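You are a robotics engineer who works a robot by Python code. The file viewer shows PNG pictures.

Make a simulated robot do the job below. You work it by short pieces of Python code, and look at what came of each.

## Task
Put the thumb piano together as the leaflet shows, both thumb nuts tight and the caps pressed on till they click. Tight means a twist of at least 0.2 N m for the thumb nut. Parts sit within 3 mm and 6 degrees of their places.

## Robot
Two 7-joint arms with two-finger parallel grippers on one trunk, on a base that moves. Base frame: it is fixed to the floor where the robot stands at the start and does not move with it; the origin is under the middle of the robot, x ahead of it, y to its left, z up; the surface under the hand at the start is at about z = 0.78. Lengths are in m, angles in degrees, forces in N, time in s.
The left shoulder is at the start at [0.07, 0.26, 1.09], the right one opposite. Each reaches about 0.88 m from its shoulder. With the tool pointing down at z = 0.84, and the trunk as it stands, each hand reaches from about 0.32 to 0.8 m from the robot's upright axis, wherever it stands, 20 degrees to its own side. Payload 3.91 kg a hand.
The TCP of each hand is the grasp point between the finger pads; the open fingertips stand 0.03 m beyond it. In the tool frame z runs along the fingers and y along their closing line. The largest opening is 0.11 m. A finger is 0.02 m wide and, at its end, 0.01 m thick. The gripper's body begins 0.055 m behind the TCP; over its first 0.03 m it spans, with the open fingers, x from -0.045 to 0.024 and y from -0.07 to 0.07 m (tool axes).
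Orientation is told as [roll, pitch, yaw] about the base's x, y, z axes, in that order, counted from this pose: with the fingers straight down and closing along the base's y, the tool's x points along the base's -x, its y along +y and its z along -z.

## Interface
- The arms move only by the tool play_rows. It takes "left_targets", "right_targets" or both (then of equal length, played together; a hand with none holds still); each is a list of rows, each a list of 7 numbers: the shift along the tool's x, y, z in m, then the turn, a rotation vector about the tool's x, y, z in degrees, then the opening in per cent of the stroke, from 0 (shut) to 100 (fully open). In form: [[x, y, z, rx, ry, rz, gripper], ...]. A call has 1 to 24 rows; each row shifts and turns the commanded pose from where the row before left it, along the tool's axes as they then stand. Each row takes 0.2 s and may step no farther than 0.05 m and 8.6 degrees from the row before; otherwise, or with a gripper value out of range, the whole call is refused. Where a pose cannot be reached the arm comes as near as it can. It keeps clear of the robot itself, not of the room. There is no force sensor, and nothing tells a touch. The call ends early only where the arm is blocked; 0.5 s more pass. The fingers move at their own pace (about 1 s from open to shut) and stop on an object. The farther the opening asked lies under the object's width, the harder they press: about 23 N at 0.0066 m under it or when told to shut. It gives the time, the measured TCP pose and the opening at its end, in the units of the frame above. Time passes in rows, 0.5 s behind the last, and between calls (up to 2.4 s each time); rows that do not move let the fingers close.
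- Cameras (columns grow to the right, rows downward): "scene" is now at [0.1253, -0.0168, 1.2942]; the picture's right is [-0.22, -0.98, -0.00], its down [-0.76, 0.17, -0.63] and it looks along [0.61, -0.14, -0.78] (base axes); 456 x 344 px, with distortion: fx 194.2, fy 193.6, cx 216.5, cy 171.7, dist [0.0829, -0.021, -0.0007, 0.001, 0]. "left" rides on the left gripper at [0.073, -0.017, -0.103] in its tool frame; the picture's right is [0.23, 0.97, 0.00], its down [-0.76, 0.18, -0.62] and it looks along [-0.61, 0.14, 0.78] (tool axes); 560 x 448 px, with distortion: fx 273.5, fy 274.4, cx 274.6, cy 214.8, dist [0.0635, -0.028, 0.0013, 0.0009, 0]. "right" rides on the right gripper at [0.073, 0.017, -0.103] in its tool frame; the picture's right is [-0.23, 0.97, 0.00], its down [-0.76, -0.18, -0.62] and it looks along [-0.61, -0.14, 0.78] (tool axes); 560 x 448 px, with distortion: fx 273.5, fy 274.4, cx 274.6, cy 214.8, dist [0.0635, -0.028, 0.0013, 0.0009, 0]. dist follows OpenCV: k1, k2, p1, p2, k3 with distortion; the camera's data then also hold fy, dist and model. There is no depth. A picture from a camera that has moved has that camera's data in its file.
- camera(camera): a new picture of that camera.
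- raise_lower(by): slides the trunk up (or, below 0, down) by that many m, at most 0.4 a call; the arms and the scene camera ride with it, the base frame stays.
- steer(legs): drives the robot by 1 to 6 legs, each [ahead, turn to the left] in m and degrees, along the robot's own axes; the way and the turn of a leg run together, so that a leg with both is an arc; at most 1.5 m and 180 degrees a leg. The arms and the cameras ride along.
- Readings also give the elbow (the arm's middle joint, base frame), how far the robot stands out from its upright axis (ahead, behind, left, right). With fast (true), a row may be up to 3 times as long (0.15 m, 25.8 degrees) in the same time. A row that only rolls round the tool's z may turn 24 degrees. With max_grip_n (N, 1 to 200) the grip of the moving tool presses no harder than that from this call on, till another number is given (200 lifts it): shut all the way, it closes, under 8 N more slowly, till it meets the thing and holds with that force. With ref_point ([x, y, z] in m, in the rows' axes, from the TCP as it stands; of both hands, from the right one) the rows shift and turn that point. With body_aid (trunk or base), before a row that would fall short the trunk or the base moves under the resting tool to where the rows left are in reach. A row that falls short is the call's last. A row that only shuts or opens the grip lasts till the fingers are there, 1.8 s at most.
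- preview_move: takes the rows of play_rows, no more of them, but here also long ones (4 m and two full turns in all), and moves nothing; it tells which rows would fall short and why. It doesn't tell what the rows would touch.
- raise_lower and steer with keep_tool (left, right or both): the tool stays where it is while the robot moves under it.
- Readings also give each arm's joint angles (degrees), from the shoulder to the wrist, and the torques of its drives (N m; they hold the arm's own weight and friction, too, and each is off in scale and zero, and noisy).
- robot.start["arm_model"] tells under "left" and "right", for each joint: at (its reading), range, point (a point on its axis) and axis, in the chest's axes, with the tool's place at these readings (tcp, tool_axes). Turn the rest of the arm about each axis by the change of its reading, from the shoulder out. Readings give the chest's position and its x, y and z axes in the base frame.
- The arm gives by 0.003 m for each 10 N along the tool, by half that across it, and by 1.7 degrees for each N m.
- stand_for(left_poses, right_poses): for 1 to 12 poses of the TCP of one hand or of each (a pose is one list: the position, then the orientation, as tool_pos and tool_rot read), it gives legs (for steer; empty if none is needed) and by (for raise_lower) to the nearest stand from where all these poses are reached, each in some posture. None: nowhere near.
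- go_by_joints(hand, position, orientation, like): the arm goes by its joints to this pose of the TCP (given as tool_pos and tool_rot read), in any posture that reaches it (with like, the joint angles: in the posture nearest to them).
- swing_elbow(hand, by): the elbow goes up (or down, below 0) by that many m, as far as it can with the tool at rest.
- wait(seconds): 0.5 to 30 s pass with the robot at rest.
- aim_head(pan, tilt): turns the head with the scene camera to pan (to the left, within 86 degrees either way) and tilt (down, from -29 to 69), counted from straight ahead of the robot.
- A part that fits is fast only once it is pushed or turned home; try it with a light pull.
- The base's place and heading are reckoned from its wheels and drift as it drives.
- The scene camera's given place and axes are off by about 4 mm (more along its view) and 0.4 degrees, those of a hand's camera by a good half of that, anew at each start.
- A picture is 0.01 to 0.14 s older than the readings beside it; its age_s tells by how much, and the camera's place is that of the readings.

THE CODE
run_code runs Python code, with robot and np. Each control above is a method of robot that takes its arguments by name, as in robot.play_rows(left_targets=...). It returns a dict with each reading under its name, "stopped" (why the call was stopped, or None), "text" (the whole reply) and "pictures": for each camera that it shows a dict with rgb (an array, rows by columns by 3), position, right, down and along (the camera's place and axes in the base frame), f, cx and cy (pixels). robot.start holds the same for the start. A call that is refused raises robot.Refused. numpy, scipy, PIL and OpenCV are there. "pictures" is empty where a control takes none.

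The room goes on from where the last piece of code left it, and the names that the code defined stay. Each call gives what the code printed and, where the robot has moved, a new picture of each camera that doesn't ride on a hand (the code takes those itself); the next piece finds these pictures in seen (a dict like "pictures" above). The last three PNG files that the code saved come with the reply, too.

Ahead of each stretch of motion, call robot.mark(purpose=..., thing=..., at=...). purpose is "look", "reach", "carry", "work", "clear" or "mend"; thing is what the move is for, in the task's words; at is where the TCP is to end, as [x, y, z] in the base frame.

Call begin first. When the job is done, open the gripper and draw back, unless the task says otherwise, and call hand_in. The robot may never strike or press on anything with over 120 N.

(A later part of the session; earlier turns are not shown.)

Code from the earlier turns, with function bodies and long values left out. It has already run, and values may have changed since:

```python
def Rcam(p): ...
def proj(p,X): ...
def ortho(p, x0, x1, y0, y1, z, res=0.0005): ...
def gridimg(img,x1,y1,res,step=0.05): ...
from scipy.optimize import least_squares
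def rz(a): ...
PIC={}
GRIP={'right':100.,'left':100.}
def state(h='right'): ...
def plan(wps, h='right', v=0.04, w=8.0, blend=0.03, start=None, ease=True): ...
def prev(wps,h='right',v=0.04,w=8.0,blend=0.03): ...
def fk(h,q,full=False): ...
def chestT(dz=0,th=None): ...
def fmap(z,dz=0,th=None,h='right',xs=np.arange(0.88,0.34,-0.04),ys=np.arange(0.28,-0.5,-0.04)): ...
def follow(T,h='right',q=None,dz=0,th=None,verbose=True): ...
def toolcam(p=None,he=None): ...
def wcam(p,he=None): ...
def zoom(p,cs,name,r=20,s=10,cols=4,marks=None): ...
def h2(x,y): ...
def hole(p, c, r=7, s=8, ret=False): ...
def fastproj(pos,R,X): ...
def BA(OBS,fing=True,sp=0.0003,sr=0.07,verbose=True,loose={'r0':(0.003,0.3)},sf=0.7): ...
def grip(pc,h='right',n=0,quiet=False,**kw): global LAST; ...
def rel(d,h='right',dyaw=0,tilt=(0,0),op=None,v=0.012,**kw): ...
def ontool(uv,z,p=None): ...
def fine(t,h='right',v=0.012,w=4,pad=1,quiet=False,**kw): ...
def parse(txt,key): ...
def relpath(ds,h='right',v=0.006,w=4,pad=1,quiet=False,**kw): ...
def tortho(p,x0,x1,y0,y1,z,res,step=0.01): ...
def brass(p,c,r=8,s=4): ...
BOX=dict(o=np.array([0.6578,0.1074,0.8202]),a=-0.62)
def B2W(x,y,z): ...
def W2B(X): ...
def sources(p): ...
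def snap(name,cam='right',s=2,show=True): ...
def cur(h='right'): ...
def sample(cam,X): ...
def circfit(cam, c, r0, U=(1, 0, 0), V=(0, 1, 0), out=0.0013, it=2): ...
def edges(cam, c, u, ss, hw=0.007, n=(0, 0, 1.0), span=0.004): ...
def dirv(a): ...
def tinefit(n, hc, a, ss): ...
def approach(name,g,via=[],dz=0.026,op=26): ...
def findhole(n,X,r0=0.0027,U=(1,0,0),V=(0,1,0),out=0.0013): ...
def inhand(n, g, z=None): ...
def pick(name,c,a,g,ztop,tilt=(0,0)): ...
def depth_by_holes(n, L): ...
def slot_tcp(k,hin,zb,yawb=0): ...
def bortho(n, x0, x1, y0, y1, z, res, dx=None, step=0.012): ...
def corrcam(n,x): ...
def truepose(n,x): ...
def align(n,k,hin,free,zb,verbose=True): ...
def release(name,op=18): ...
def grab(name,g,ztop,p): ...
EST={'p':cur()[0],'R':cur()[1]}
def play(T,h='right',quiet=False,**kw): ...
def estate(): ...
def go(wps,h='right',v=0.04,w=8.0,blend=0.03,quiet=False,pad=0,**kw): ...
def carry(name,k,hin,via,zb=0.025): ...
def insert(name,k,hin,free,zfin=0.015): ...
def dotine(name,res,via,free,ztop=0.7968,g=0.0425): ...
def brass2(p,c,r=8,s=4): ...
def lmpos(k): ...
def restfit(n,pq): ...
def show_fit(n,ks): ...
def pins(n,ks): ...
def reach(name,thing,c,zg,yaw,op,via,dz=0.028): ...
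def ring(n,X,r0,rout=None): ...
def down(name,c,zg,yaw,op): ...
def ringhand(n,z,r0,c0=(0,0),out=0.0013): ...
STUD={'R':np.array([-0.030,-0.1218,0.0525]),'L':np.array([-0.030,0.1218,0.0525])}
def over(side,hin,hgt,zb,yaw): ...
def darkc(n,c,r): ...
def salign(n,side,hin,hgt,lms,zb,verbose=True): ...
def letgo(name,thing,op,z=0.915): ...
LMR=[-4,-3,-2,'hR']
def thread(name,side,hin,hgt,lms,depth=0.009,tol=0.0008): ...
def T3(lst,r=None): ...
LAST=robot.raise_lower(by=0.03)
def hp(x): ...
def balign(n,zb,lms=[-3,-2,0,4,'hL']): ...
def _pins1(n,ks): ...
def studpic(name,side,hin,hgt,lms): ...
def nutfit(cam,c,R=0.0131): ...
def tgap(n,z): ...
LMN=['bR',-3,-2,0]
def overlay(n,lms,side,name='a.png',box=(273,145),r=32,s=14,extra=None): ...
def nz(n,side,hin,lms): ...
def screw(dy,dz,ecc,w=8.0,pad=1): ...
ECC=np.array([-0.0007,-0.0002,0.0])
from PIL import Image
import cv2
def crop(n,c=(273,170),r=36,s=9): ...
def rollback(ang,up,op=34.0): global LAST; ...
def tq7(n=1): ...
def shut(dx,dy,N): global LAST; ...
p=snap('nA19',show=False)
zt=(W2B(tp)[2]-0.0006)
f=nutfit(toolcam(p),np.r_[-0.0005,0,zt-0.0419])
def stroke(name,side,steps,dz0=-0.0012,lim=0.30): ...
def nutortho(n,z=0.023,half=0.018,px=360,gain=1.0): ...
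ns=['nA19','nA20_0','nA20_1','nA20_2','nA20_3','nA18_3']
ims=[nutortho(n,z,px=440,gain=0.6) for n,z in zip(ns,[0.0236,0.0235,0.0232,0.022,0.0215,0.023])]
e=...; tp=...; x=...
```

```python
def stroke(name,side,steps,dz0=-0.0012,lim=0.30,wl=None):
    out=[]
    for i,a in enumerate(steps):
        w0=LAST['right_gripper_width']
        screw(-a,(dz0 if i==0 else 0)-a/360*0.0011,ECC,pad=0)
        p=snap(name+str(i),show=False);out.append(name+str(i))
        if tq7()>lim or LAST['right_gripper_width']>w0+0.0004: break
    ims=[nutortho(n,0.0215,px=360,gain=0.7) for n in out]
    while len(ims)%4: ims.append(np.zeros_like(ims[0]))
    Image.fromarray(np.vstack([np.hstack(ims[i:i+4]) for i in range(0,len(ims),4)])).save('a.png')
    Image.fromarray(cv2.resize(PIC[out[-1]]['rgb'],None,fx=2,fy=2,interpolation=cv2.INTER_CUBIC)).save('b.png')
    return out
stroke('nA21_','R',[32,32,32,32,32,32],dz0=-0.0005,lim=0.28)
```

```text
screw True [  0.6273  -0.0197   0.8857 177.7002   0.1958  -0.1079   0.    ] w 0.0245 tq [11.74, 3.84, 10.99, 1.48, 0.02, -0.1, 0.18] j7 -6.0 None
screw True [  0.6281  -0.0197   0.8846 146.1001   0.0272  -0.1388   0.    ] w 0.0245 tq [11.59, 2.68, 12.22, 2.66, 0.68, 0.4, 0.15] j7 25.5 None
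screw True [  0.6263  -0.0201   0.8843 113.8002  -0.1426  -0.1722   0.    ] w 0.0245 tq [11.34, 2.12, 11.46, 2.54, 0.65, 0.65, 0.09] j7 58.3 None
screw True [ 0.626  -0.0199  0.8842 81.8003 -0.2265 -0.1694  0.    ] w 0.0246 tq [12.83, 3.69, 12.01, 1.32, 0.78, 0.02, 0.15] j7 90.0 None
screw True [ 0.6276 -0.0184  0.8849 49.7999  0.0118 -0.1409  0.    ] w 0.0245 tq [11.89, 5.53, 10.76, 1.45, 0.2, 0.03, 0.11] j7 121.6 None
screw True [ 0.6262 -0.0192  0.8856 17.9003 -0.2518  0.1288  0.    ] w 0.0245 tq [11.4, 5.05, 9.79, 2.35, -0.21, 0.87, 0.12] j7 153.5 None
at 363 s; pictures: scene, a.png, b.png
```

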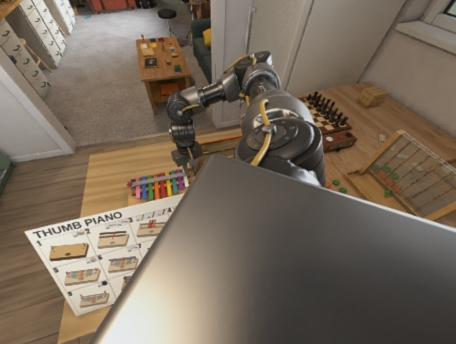

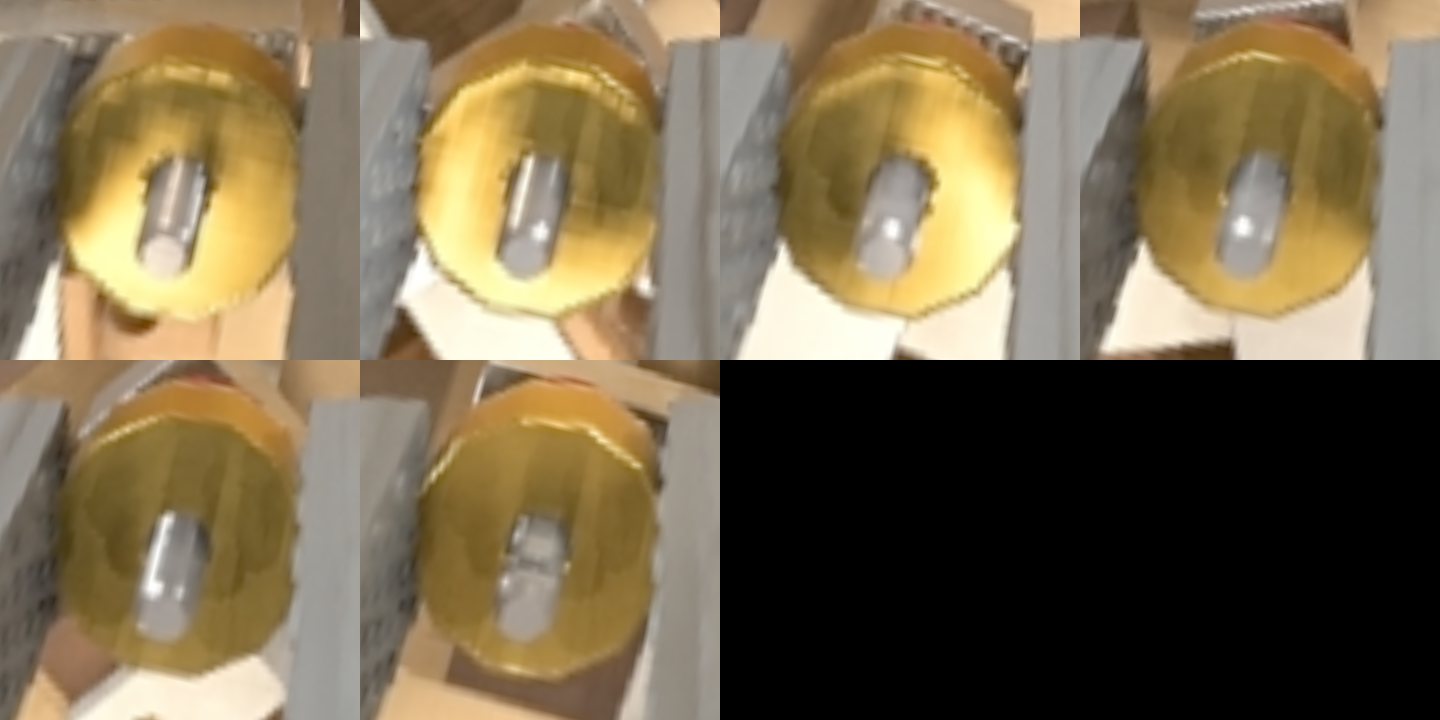

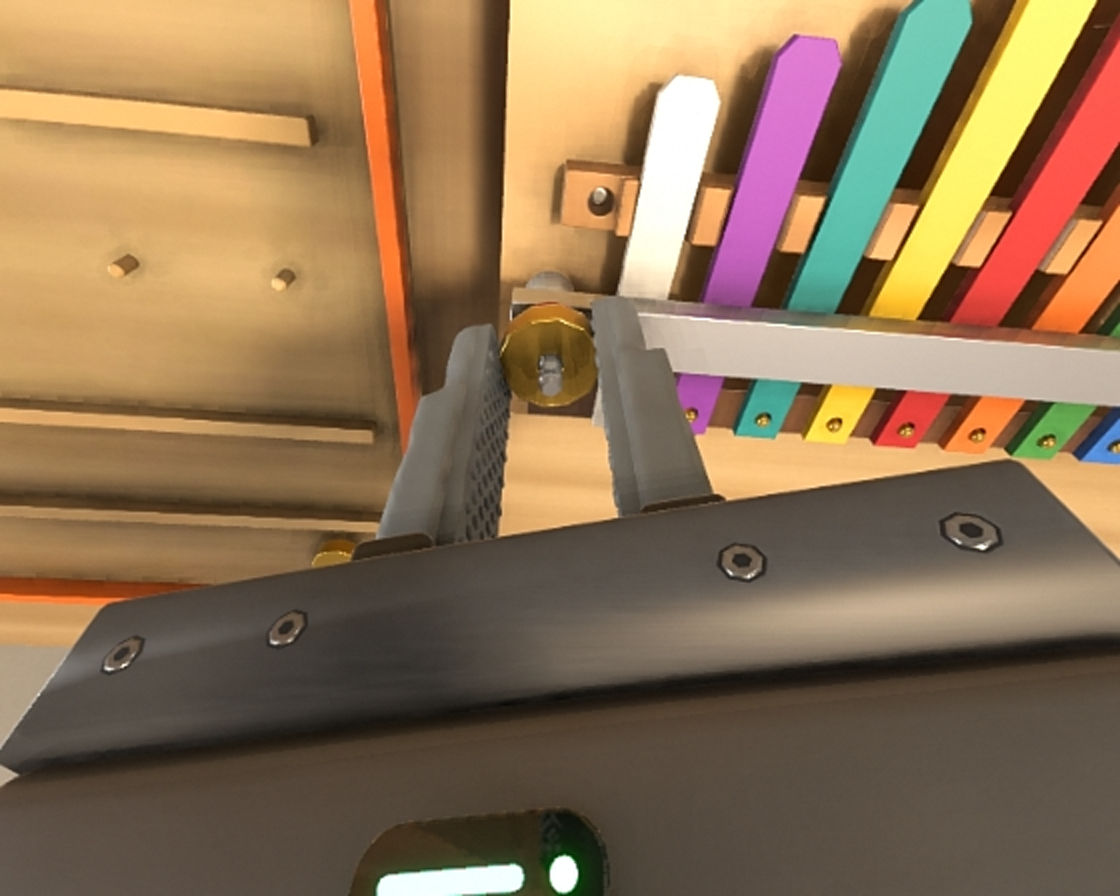

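```python
rollback(315,0.0012)
p=snap('nA22',show=False)
x,e=restfit('nA22',pins('nA22',LMN));tp,R=truepose('nA22',x);zt=(W2B(tp)[2]-0.0006)
print('tcp zb',zt,x,e)
f=nutfit(toolcam(p),np.r_[-0.0005,0,zt-0.041]);print(f)
ims=[crop(n,r=30,s=8) for n in ['nA8','nA13','nA17','nA19','nA22']];ims.append(0*ims[0])
Image.fromarray(np.vstack([np.hstack(ims[:3]),np.hstack(ims[3:])])).save('a.png')
```

```text
back [  0.6265  -0.0185   0.8874 332.8     -0.0457  -0.0889  34.    ] None [78.7, 71.9, -106.3, 107.0, -64.9, -11.2, -159.3] 0.0378
tcp zb 0.06666190834327261 [-2.915   0.3976  0.0625 -0.5442] 0.30205288546054077
(array([-0.0016,  0.0012,  0.0257]), np.float64(12.34), np.float64(22.4), np.float64(0.136))
at 368 s; pictures: scene, a.png
```

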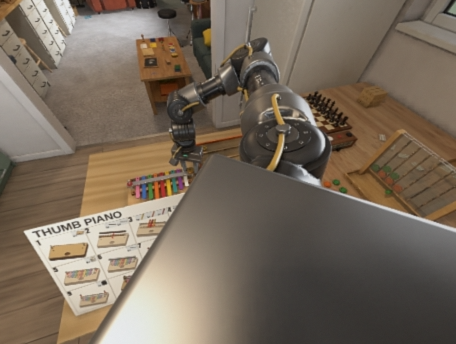

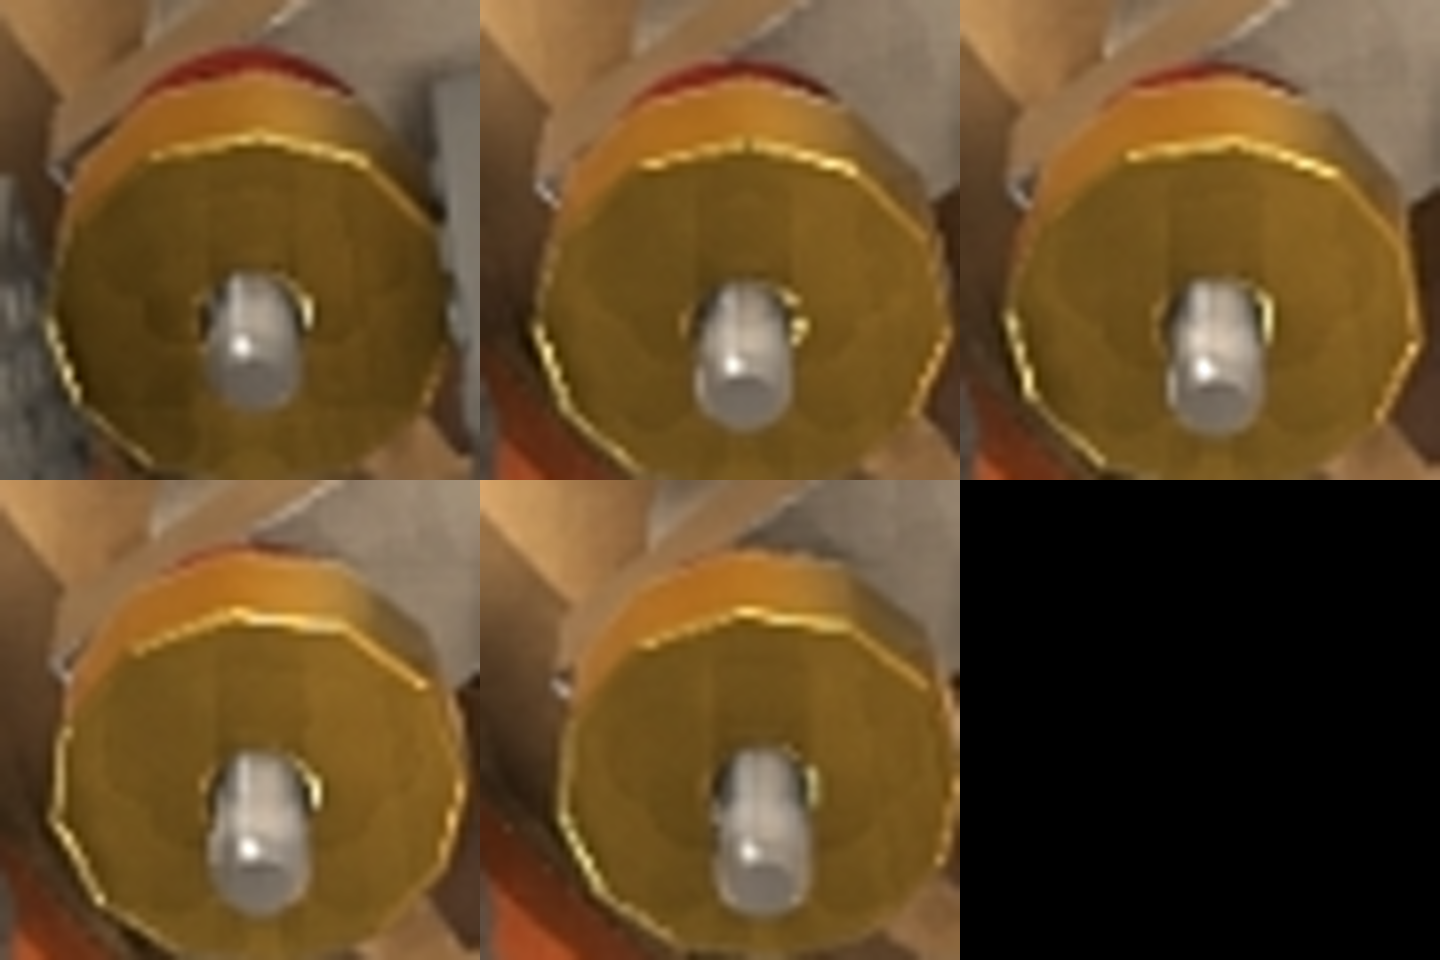

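```python
def shut(dx,dy,N,dz=0):
    global LAST
    rows=[[dx,dy,dz,0,0,0,GRIP['right']],[0,0,0,0,0,0,0.0]]
    LAST=robot.play_rows(right_targets=rows,max_grip_n=N);GRIP['right']=0.0
    print('shut',state().round(4),LAST['right_gripper_width'],LAST['right_joint torques'])
BOX['o']=BOX['o']+[0.0018,0,0]
shut(-0.0012,0.0015,11,0.0018)
ECC=np.array([-0.0004,-0.0001,0])
stroke('nA23_','R',[32,32,32,32,32,32],dz0=-0.0010,lim=0.27)
```

```text
shut [  0.6277  -0.018    0.8851 332.7      0.       0.       0.    ] 0.0243 [10.46, 0.36, 9.34, 2.54, -0.26, 0.97, 0.23]
screw True [  0.6275  -0.0181   0.885  301.2     -0.0855  -0.0518   0.    ] w 0.0243 tq [10.54, 0.66, 10.32, 1.41, 0.64, 0.31, 0.16] j7 -128.4 None
screw True [  0.6273  -0.0182   0.8848 268.6998   0.0954  -0.2022   0.    ] w 0.0243 tq [10.79, 0.95, 9.86, 1.69, 0.67, 0.59, 0.22] j7 -96.7 None
screw True [  0.6272  -0.0181   0.8847 236.7999  -0.0289   0.1384   0.    ] w 0.0243 tq [10.89, 1.67, 9.81, 1.92, 0.55, 0.49, 0.12] j7 -65.0 None
screw True [  0.6274  -0.0187   0.8845 204.8002   0.1747  -0.1396   0.    ] w 0.0243 tq [10.68, 3.62, 9.61, 1.03, 0.17, 0.04, 0.02] j7 -33.1 None
screw True [  0.6276  -0.0185   0.8844 172.9998   0.2107   0.0749   0.    ] w 0.0243 tq [10.64, 4.11, 9.51, 0.68, -0.23, -0.71, 0.26] j7 -1.7 None
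screw True [  0.6287  -0.0189   0.8841 140.8      0.0632   0.0775   0.    ] w 0.0264 tq [12.23, 3.2, 11.28, 1.12, 0.76, -0.01, 0.19] j7 30.6 None
at 377 s; pictures: scene, a.png, b.png
```

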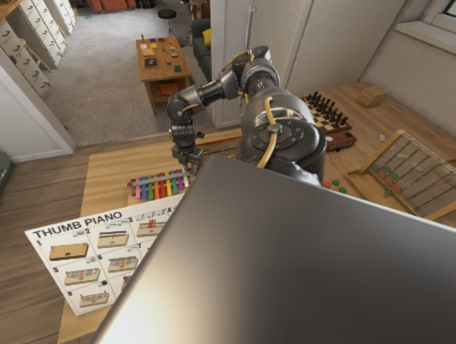

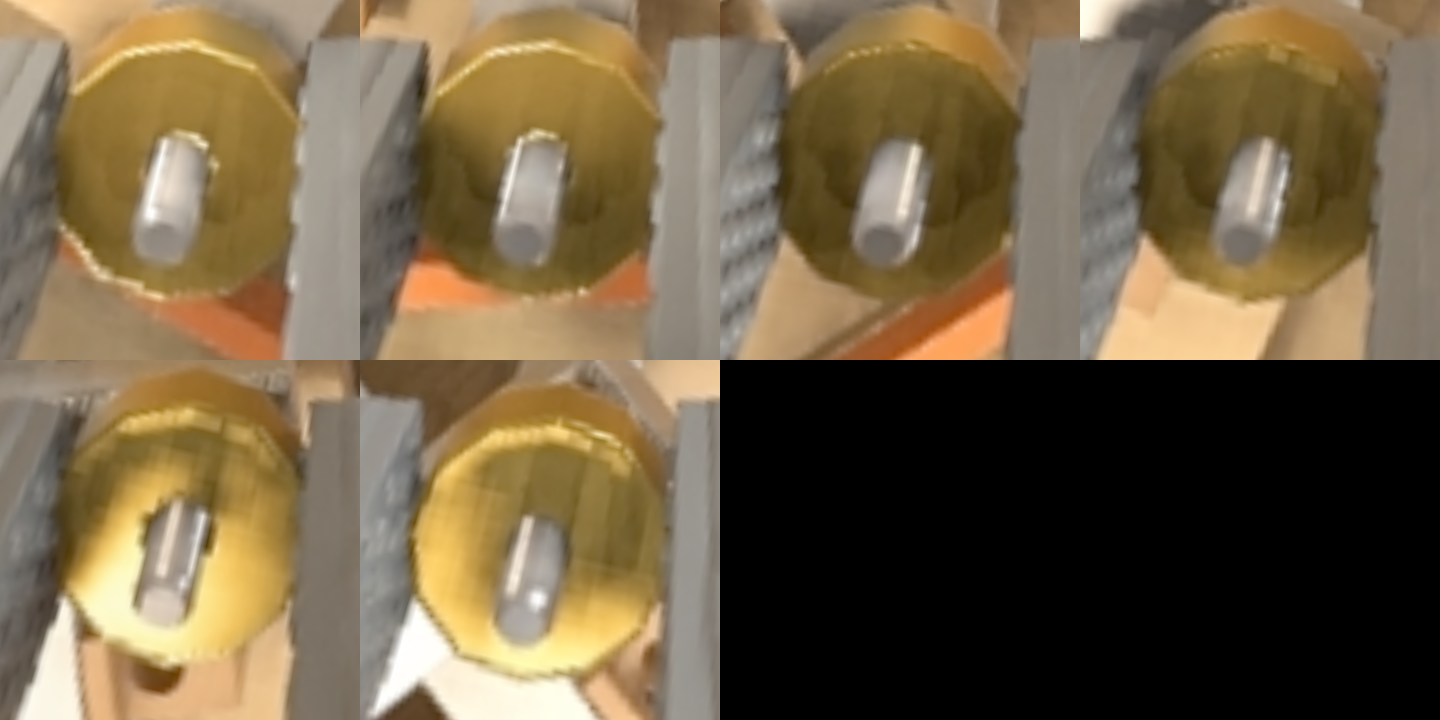

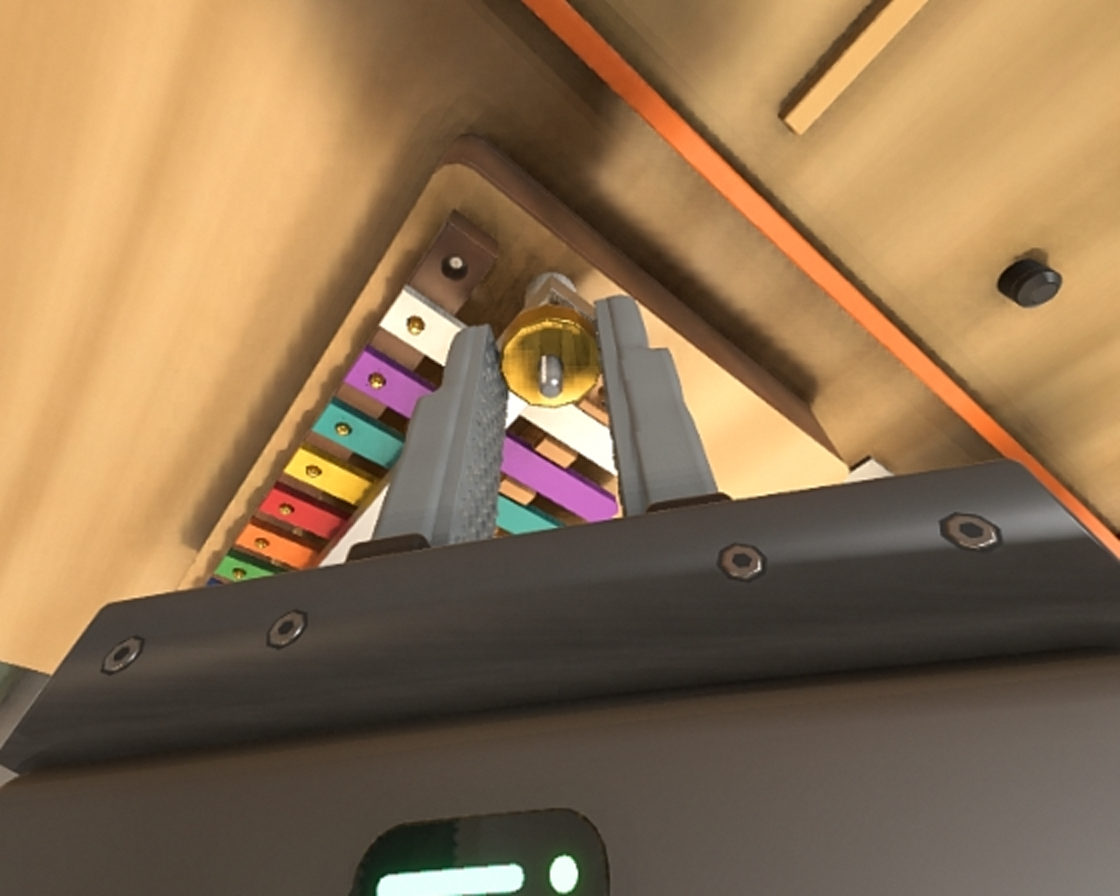

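```python
def boxfit(n,lms,z=True):
    pq=pins(n,lms);ks=list(pq);P_=np.array([lmpos(k) for k in ks]);uv=np.array([pq[k] for k in ks]);w=wcam(n);R=Rcam(w);tp=PIC[n]['tp']
    def f(x):
        Rz_=rz(x[3]);return np.r_[((fastproj(tp+x[:3]/1000+Rz_@(w['position']-tp),Rz_@R,P_)-uv)/0.4).ravel(),x[:2]/3.0,(x[2]+0.2)/0.7,x[3]/5]
    s=least_squares(f,np.zeros(4),loss='soft_l1');return ks,s.x.round(2),round((s.fun[:-4]*0.4).std(),2)
for n in ['nA10','nA21_1','nA23_3','nA23_4','nA23_5']: print(n,boxfit(n,[-4,-3,-2,-1,0,1,'hR']))
def tqavg(k=4):
    global LAST
    v=[tq7()]
    for i in range(k):
        LAST=robot.wait(seconds=0.5);v.append(tq7())
    return np.round(v,2),round(float(np.mean(v)),3)
```

```text
nA10 ([-3, -2, 0, 'hR'], array([ 1.3 , -0.08, -0.32, -0.23]), np.float64(0.15))
nA21_1 ([-3, -2, 0, 'hR'], array([ 0.21,  0.75, -0.27, -0.48]), np.float64(0.14))
nA23_3 ([-3, -2, 0, 'hR'], array([-0.42,  1.15, -0.02, -0.66]), np.float64(0.34))
nA23_4 ([-3, -2, 0, 'hR'], array([-0.32,  0.46, -0.07, -0.41]), np.float64(0.31))
nA23_5 ([-3, -2, 0, 'hR'], array([-0.31,  0.5 , -0.29, -0.49]), np.float64(0.15))
at 377 s; pictures: none, as the robot has not moved
```

```python
robot.mark(purpose='work',thing='thumb nut',at=[0.628,-0.0187,0.884])
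LAST=robot.play_rows(right_targets=[[0,0,0,0,0,0,0.0]],max_grip_n=200);print(LAST['right_gripper_width'],tq7())
LB=[-4,-3,-2,-1,0,1,'hR']
def tstep(name,a,dz,lms):
    screw(-a,dz,ECC,w=4,pad=0);p=snap(name,show=False)
    try: b=boxfit(name,lms)
    except Exception as e: b=None
    print('    box',b);return b
for i in range(2):
    b=tstep('nA24_%d'%i,8,-0.0008,LB)
    if b is None or abs(b[1][3]+0.5)>1.0 or tq7()>0.5: break
ims=[nutortho(n,0.0215,px=440,gain=0.8) for n in ['nA23_5','nA24_0','nA24_1'] if n in PIC]
Image.fromarray(np.hstack(ims)).save('a.png')
```

```text
0.0256 0.22
screw True [  0.6287  -0.019    0.8837 132.6     -0.2708   0.2944   0.    ] w 0.0252 tq [10.86, 3.23, 9.86, 1.55, 0.73, -0.11, 0.19] j7 38.6 None
    box ([-3, -2, 0, 1, 'hR'], array([ 0.61, -0.16,  0.09,  0.11]), np.float64(1.2))
screw True [  0.6281  -0.0183   0.8827 124.9998  -0.2212  -0.0328   0.    ] w 0.0244 tq [10.88, 3.11, 10.4, 0.85, 0.71, 0.03, 0.43] j7 46.4 None
    box ([-3, -2, -1, 'hR'], array([ 0.06, -0.21,  0.85, -0.33]), np.float64(1.37))
at 379 s; pictures: scene, a.png
```

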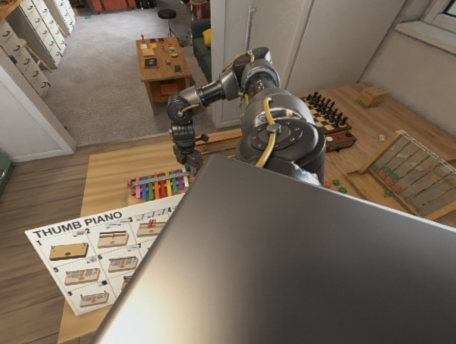

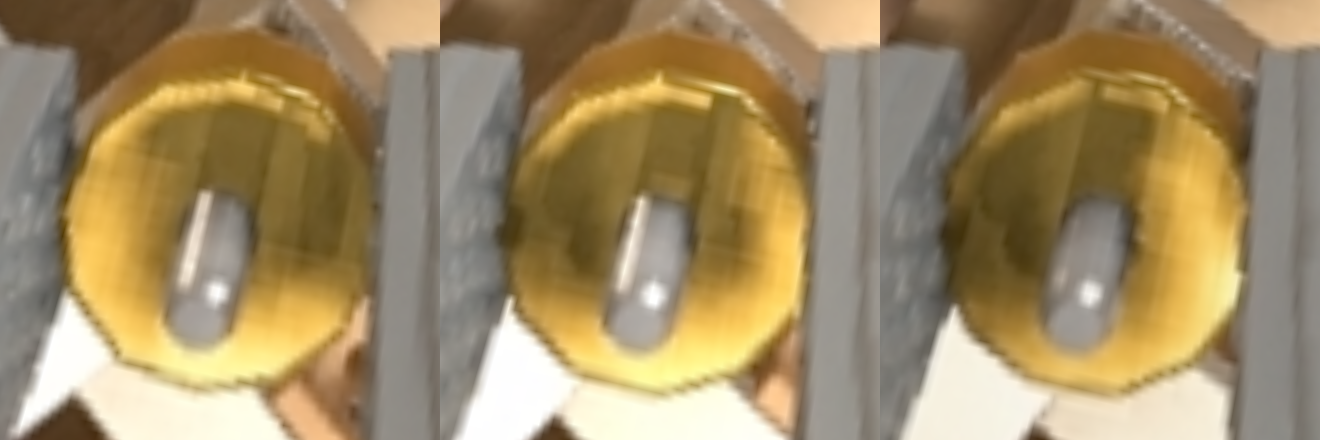

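```python
b=tstep('nA24_2',6,0,LB)
print(tqavg(2))
ims=[nutortho(n,0.0205,px=440,gain=0.8) for n in ['nA24_0','nA24_1','nA24_2'] if n in PIC]
Image.fromarray(np.hstack(ims)).save('a.png')
Image.fromarray(cv2.resize(PIC['nA24_2']['rgb'],None,fx=2,fy=2,interpolation=cv2.INTER_CUBIC)).save('b.png')
```

```text
screw True [  0.628   -0.0183   0.8826 119.3998  -0.2233  -0.0111   0.    ] w 0.0244 tq [9.89, 3.88, 10.12, 1.16, 0.23, 0.09, 0.44] j7 52.0 None
    box ([-4, 'hR'], array([-0.05, -0.13, -0.48, -0.11]), np.float64(0.52))
(array([0.44, 0.37, 0.21]), 0.34)
at 381 s; pictures: scene, a.png, b.png
```

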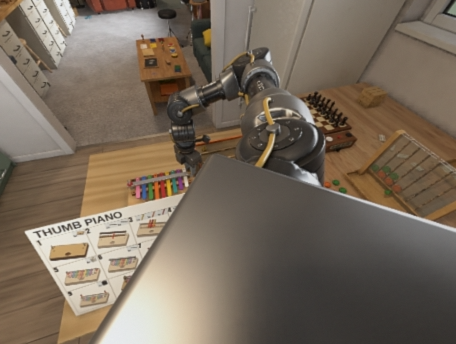

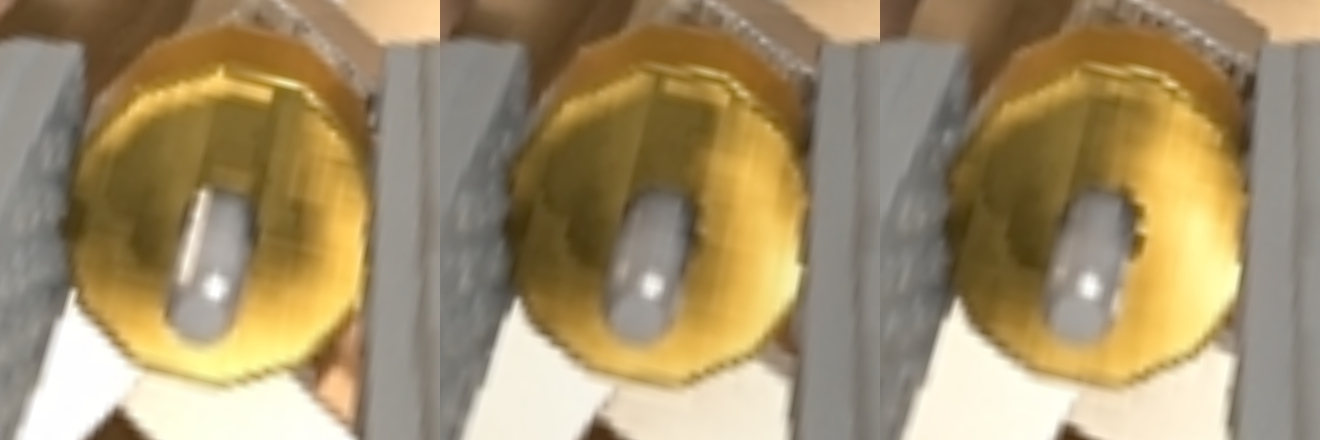

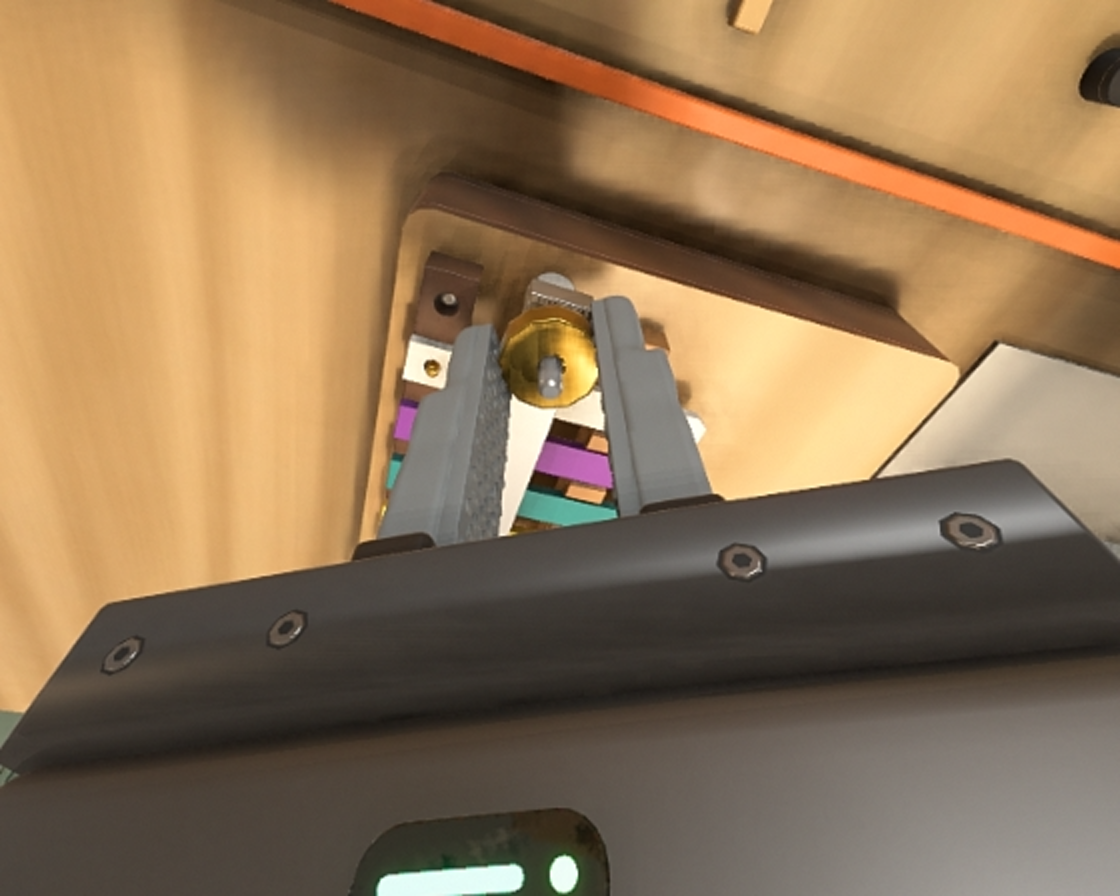

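```python
b=tstep('nA24_3',8,0,LB)
ims=[nutortho(n,0.0205,px=440,gain=0.8) for n in ['nA24_1','nA24_2','nA24_3'] if n in PIC]
Image.fromarray(np.hstack(ims)).save('a.png')
Image.fromarray(cv2.resize(PIC['nA24_3']['rgb'],None,fx=2,fy=2,interpolation=cv2.INTER_CUBIC)).save('b.png')
def edgeang(n):
    # direction of the box's right edge / tray rim from an ortho picture
    pass
```

```text
screw True [  0.6279  -0.0184   0.8826 111.5998  -0.2228   0.0194   0.    ] w 0.0244 tq [10.93, 4.82, 10.49, 0.76, 0.06, 0.16, 0.53] j7 59.8 None
    box ([-4, 'hR'], array([ 0.69, -3.83, -0.12,  7.36]), np.float64(0.21))
at 382 s; pictures: scene, a.png, b.png
```

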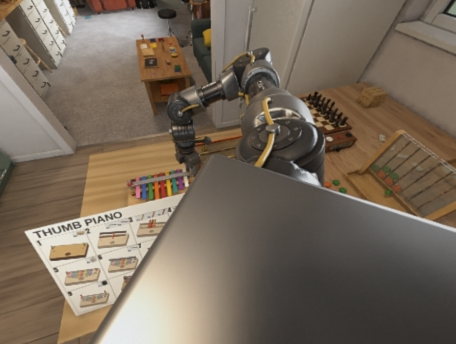

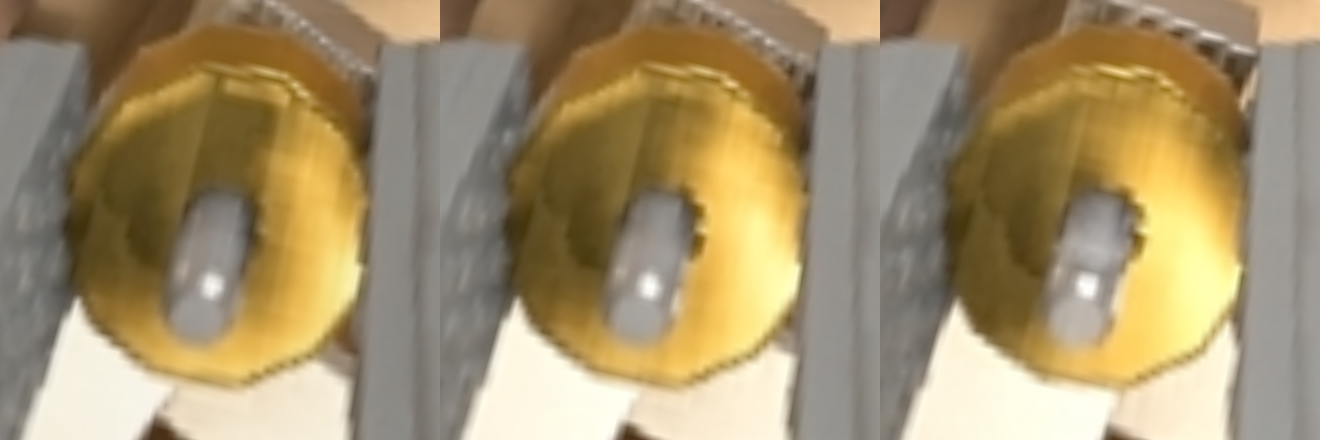

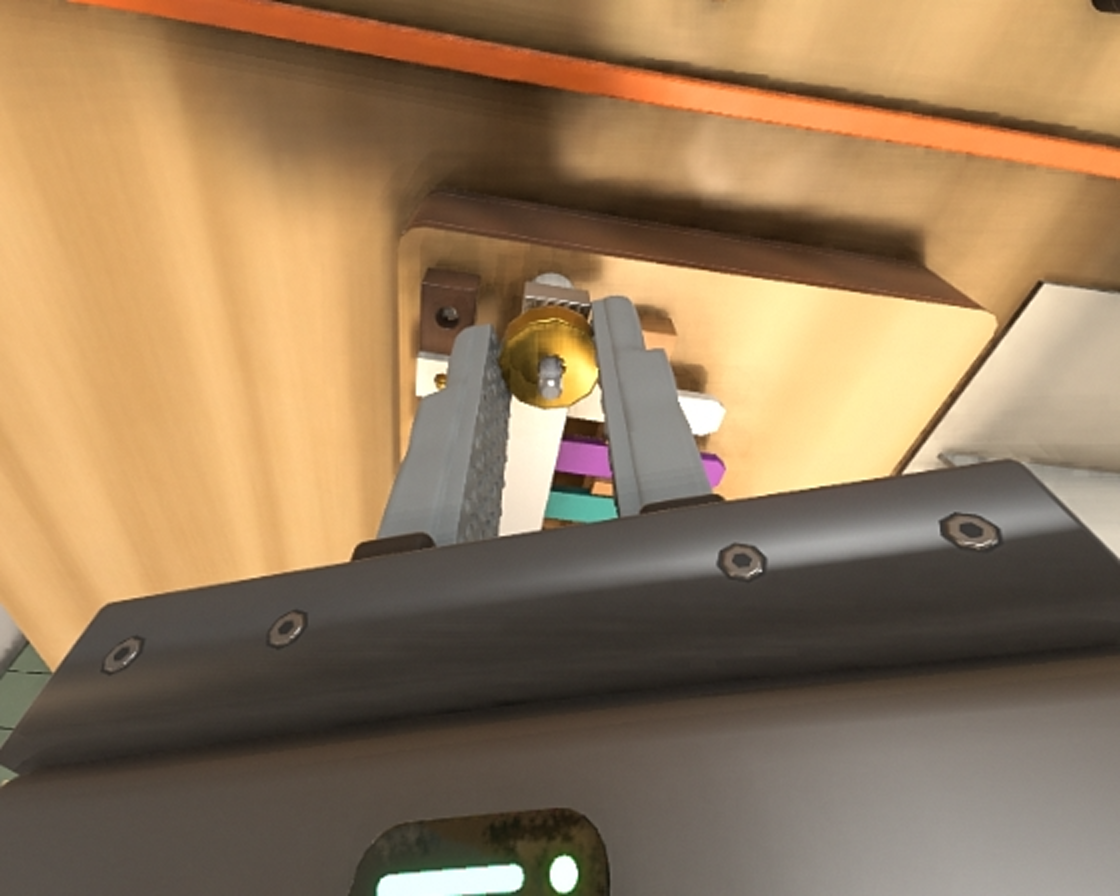

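```python
ims=[bortho(n,-0.17,0.04,-0.16,-0.05,0.0,0.0004,step=0.02) for n in ['nA15','nA24_2','nA24_3']]
Image.fromarray(np.hstack(ims)).save('a.png')
print(tqavg(2))
```

```text
(array([0.53, 0.43, 0.35]), 0.437)
at 383 s; pictures: scene, a.png
```

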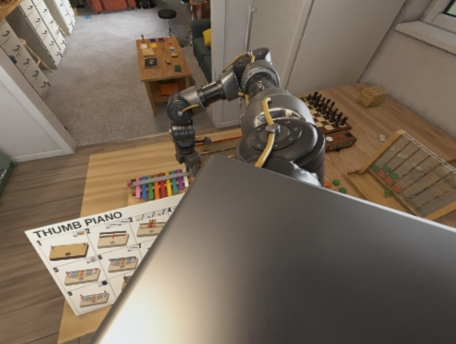

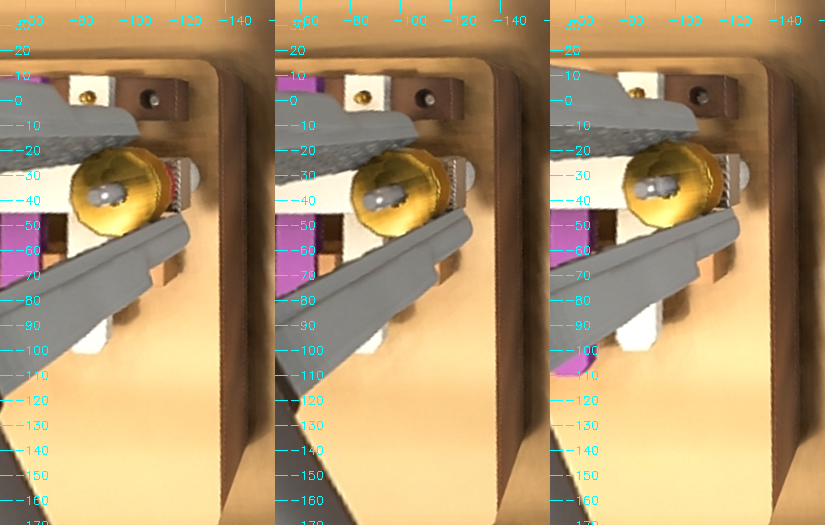

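```python
SRW=B2W(*STUD['R'])+[-0.0002,-0.0006,0]
BOX['a']+=0.25;BOX['o']=BOX['o']+(SRW-B2W(*STUD['R']));print(BOX,B2W(*STUD['R']),B2W(*STUD['L']))
p,R=cur();EST['p']=p.copy();EST['R']=R.copy()
for yaw in (277,307,337):
    r=prev([[0.628,-0.018,0.925,None,0,0,36],[0.8033,-0.1175,0.90,yaw,0,0,36],[0.8033,-0.1175,0.8197,yaw,0,0,36]],blend=0.02);print(yaw,r['text'][:300])
```

```text
{'o': array([0.6592, 0.1028, 0.8202]), 'a': -0.8999999999999999} [ 0.6275 -0.0185  0.8727] [0.6313 0.226  0.8727]
20 every row is in reach
277 every row is in reach
20 every row is in reach
307 every row is in reach
21 right hand would fall short: row 19, 20, 21 (row 19: joint 3, 7 at its end (1 is at the shoulder); short by 0.017 m and 14.0 degrees; another posture of the arm reaches the last pose; with body_aid the robot looks for a place from which the rows are in reach)
337 right hand would fall short: row 19, 20, 21 (row 19: joint 3, 7 at its end (1 is at the shoulder); short by 0.017 m and 14.0 degrees; another posture of the arm reaches the last pose; with body_aid the robot looks for a place from which the rows are in reach)
at 383 s; pictures: scene
```

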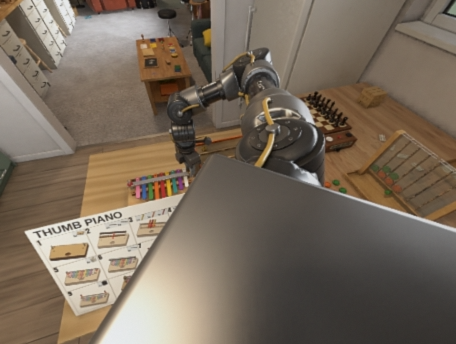

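```python
c2=np.array([0.8033,-0.1175,0.7958])
for n in PIC:
    try:
        w=wcam(n);u=proj(w,c2);d=(c2-w['position'])@w['along']
        if 10<u[0]<550 and 10<u[1]<260 and 0<d<0.26: print(n,u.round(),round(d,3),PIC[n]['tr'].round(),PIC[n]['tp'].round(3))
    except Exception as e: pass
```

```text
B [98. 55.] 0.2 [-0.  0. 90.] [ 0.69  -0.052  0.925]
C [251. 204.] 0.257 [ 0. -0. 90.] [ 0.764 -0.189  0.904]
E [ 60. 233.] 0.201 [   0.    0. -180.] [ 0.829 -0.28   0.848]
F [ 46. 252.] 0.186 [ -0.   0. 180.] [ 0.828 -0.279  0.828]
G [ 43. 251.] 0.185 [   0.   -0. -180.] [ 0.828 -0.28   0.828]
H [ 74. 218.] 0.213 [ -0.  -0. 180.] [ 0.828 -0.28   0.862]
red1 [483. 207.] 0.194 [ 0. -0.  0.] [ 0.729 -0.248  0.851]
red2 [506. 236.] 0.175 [-0. -0.  0.] [ 0.727 -0.247  0.826]
red3 [506. 237.] 0.174 [-0. -0.  0.] [ 0.728 -0.246  0.825]
yellow1 [356. 226.] 0.204 [-0.  0. -0.] [ 0.731 -0.162  0.852]
yellow2 [365. 252.] 0.181 [-0.  0. -0.] [ 0.733 -0.162  0.824]
yellow3 [363. 250.] 0.185 [-0. -0. -0.] [ 0.731 -0.161  0.827]
pink1 [417. 204.] 0.19 [-0.  0.  0.] [ 0.743 -0.203  0.851]
pink2 [436. 226.] 0.17 [-0.  0.  0.] [ 0.745 -0.204  0.826]
pink3 [436. 226.] 0.169 [-0.  0.  0.] [ 0.745 -0.204  0.825]
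spA5 [494. 173.] 0.25 [ -0.   0. -91.] [ 0.628 -0.019  0.916]
spA6 [504. 179.] 0.241 [ -0.   0. -91.] [ 0.626 -0.019  0.905]
spA6b [541. 207.] 0.208 [ -0.   0. -91.] [ 0.627 -0.02   0.864]
spA7 [497. 171.] 0.248 [ -0.   0. -91.] [ 0.626 -0.02   0.916]
wB5a [298. 122.] 0.089 [  0.   0. 179.] [ 0.628 -0.019  0.906]
wB5b [292. 150.] 0.088 [  0.   0. 179.] [ 0.627 -0.018  0.906]
nA20_1 [502. 206.] 0.237 [ -0.  -0. -86.] [ 0.626 -0.018  0.886]
nA21_4 [ 62. 221.] 0.244 [-0. -0. 50.] [ 0.627 -0.019  0.885]
nA23_1 [518. 191.] 0.225 [  0.   0. -91.] [ 0.628 -0.019  0.884]
nA24_0 [233. 137.] 0.084 [  0.  -0. 133.] [ 0.628 -0.019  0.883]
at 383 s; pictures: none, as the robot has not moved
```

```python
ims=[gridimg(ortho(wcam(n),0.76,0.86,-0.17,-0.06,0.7958,0.0002),0.86,-0.06,0.0002,0.02) for n in ['B','C']]
Image.fromarray(np.hstack(ims)).save('a.png')
```

```text
at 383 s; pictures: a.png
```

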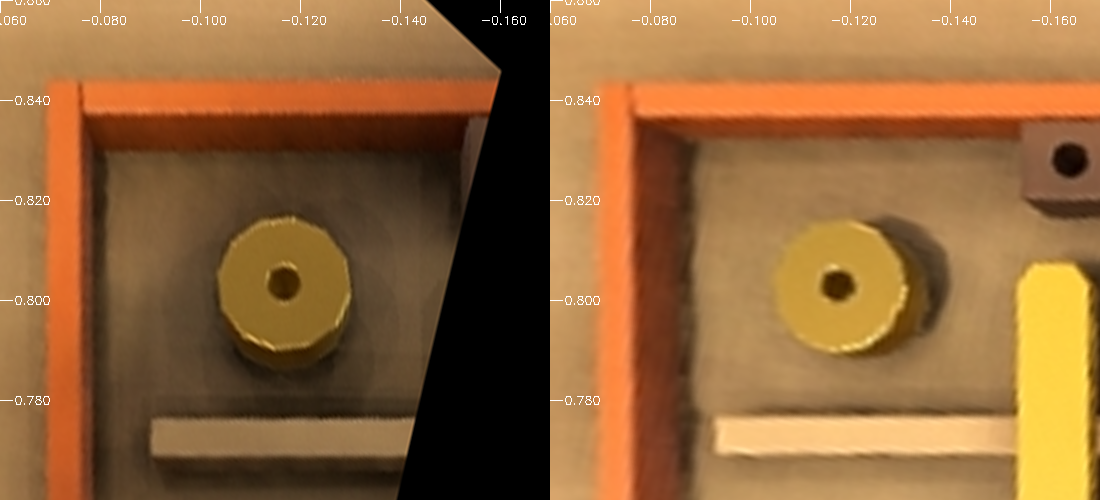

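```python
s=state();robot.mark(purpose='clear',thing='thumb nut',at=[s[0],s[1],0.912])
grip(36,quiet=True)
p,R=cur();EST['p']=p.copy();EST['R']=R.copy()
p=snap('nA25',show=False);s=estate()
reach('nB','thumb nut',c2,0.8197,187,36,[[s[0],s[1],0.935,s[3]+8,0,0,36],[0.76,-0.095,0.925,165,0,0,36]]) if False else None
# rise straight first (fingers are round the nut), then flow on to the tray
wp=[[s[0],s[1],0.930,s[3]+4,0,0,36],[0.775,-0.10,0.905,175,0,0,36],[c2[0],c2[1],0.868,187,0,0,36],[c2[0],c2[1],0.8477]]
T=plan(wp,v=0.04,w=8,blend=0.018,start=s);print(T[:5].round(4))
zoom('nA25',[(273,170)],'a.png',r=45,s=8)
```

```text
[[  0.6283  -0.0184   0.8823 110.8998  -0.2225   0.0221  36.    ]
 [  0.6283  -0.0184   0.9037 112.6974  -0.1225   0.0122  36.    ]
 [  0.6385  -0.0241   0.9275 119.0279  -0.0034   0.0003  36.    ]
 [  0.6574  -0.0346   0.925  126.8229   0.       0.      36.    ]
 [  0.6764  -0.0452   0.9218 134.6179   0.       0.      36.    ]]
at 383 s; pictures: scene, a.png
```

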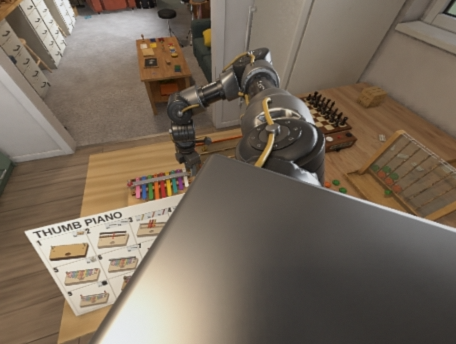

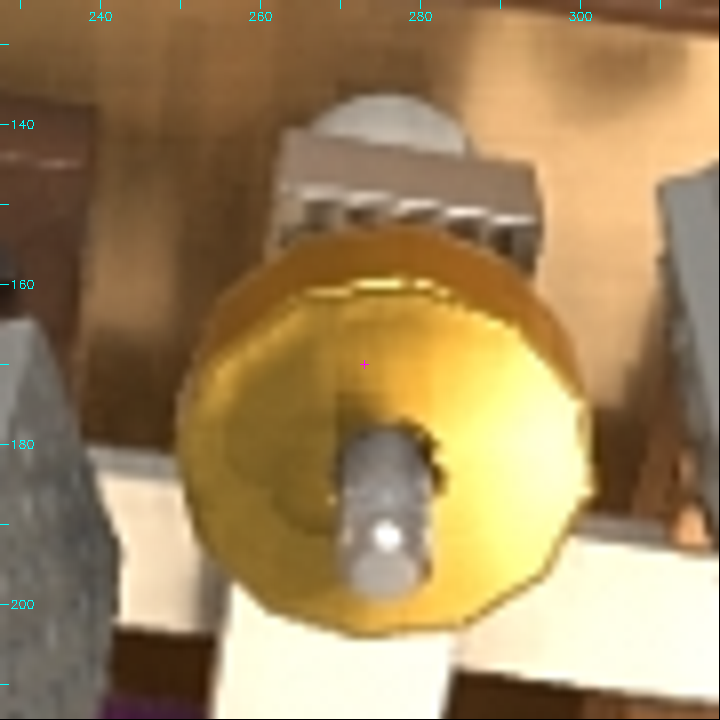

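```python
robot.mark(purpose='reach',thing='thumb nut',at=[c2[0],c2[1],0.8197])
r=prev(wp,blend=0.018)
if 'every row' in r['text']:
    go(wp,blend=0.018,pad=1);p=snap('nB1')
    print(nutfit(wcam('nB1'),c2))
```

```text
12 every row is in reach
t 386.4 pos [0.8046, -0.115, 0.8471] rot [-0.1, -0.1, -173.1] w 0.0394 q [68.9, 65.5, -102.6, 52.0, -59.0, 11.8, -55.7] elb [0.6071, -0.1974, 1.2239] chestz 1.2958 tq [12.62, 5.98, 6.98, -1.36, -0.29, 0.25, 0.17]  
(array([ 0.8036, -0.1172,  0.7958]), np.float64(12.27), np.float64(6.8), np.float64(0.143))
at 386 s; pictures: scene, nB1.png
```

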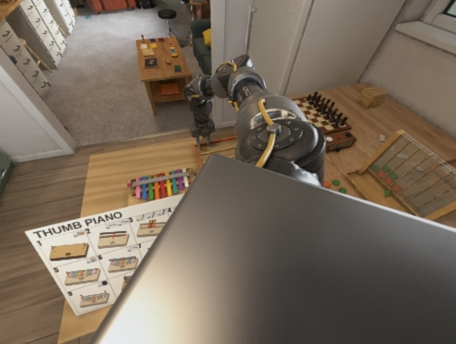

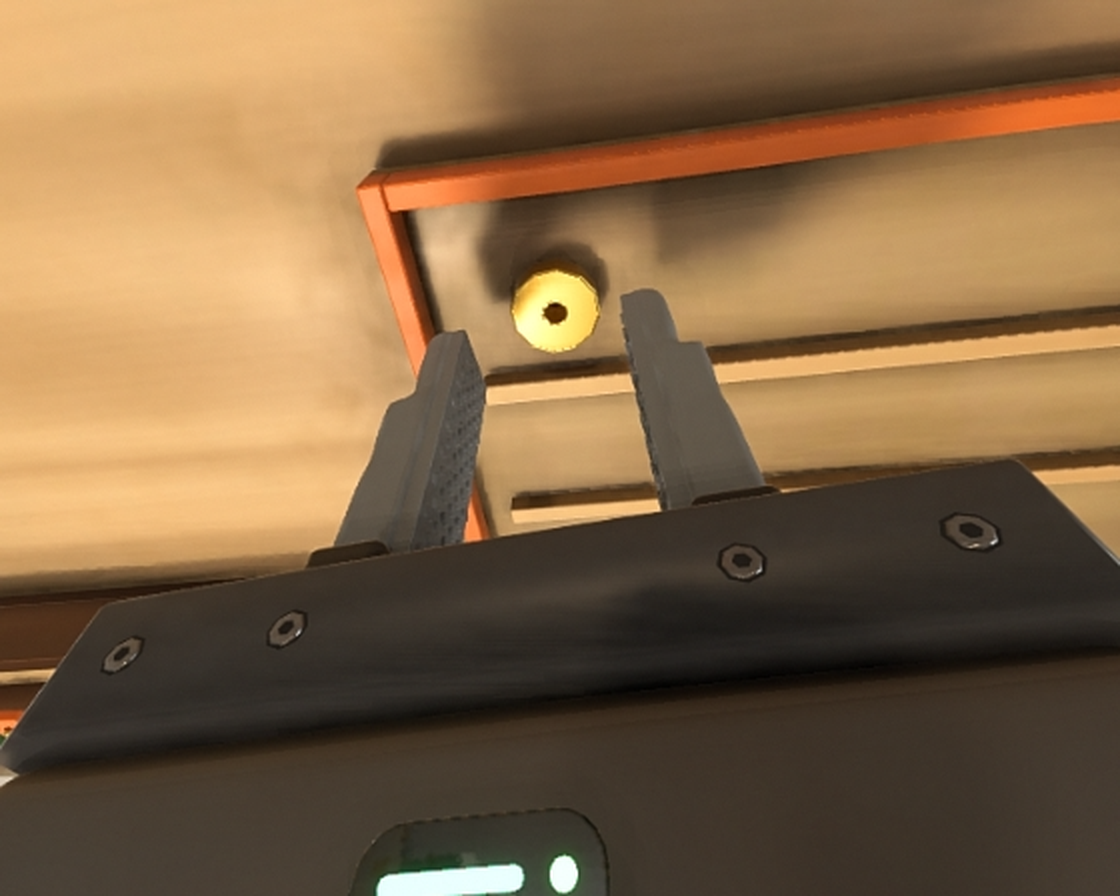

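```python
c2=np.array([0.8035,-0.1173,0.7958])
p=down('nB',c2,0.8197,187,34)
print(nutfit(toolcam(p),np.r_[0,0,p['tp'][2]-0.7958]))
```

```text
at grasp [ 0.804  -0.1195  0.8193] [  -0.18   -0.17 -172.56] err [ 0.5 -2.2 -0.4] tq [13.1, 7.26, 6.98, -2.13, -0.06, 0.19, 0.19]
(array([ 0.0003, -0.0015,  0.0235]), np.float64(12.12), np.float64(3.2), np.float64(0.328))
at 387 s; pictures: scene
```

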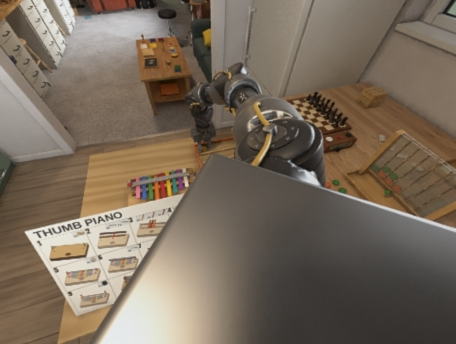

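```python
grip(0,n=1)
p=snap('nB3',show=False)
f=nutfit(toolcam(p),np.r_[0,-0.0004,p['tp'][2]-0.7958]);print(f,p['tp'])
zoom('nB3',[(273,175)],'a.png',r=36,s=10,marks=[proj(toolcam(),f[0])])
for yaw in (340,345,350):
    X=over('L',f[0],0.011,0.0625,yaw)
    r=prev([[0.803,-0.118,0.87,None,0,0,0],[0.70,0.06,0.935,270,0,0],X],blend=0.04)
```

```text
t 388.4 pos [0.8041, -0.1191, 0.8197] rot [-0.2, -0.2, -173.1] w 0.0252 q [64.9, 63.0, -102.8, 47.9, -55.5, 14.0, -56.1] elb [0.6092, -0.1813, 1.206] chestz 1.2958 tq [12.68, 7.04, 6.28, -2.19, -0.16, 0.26, 0.16]  
(array([0.0003, 0.    , 0.0237]), np.float64(11.62), np.float64(29.3), np.float64(0.328)) [ 0.8036 -0.1191  0.8195]
22 every row is in reach
22 every row is in reach
23 every row is in reach
at 388 s; pictures: scene, a.png
```

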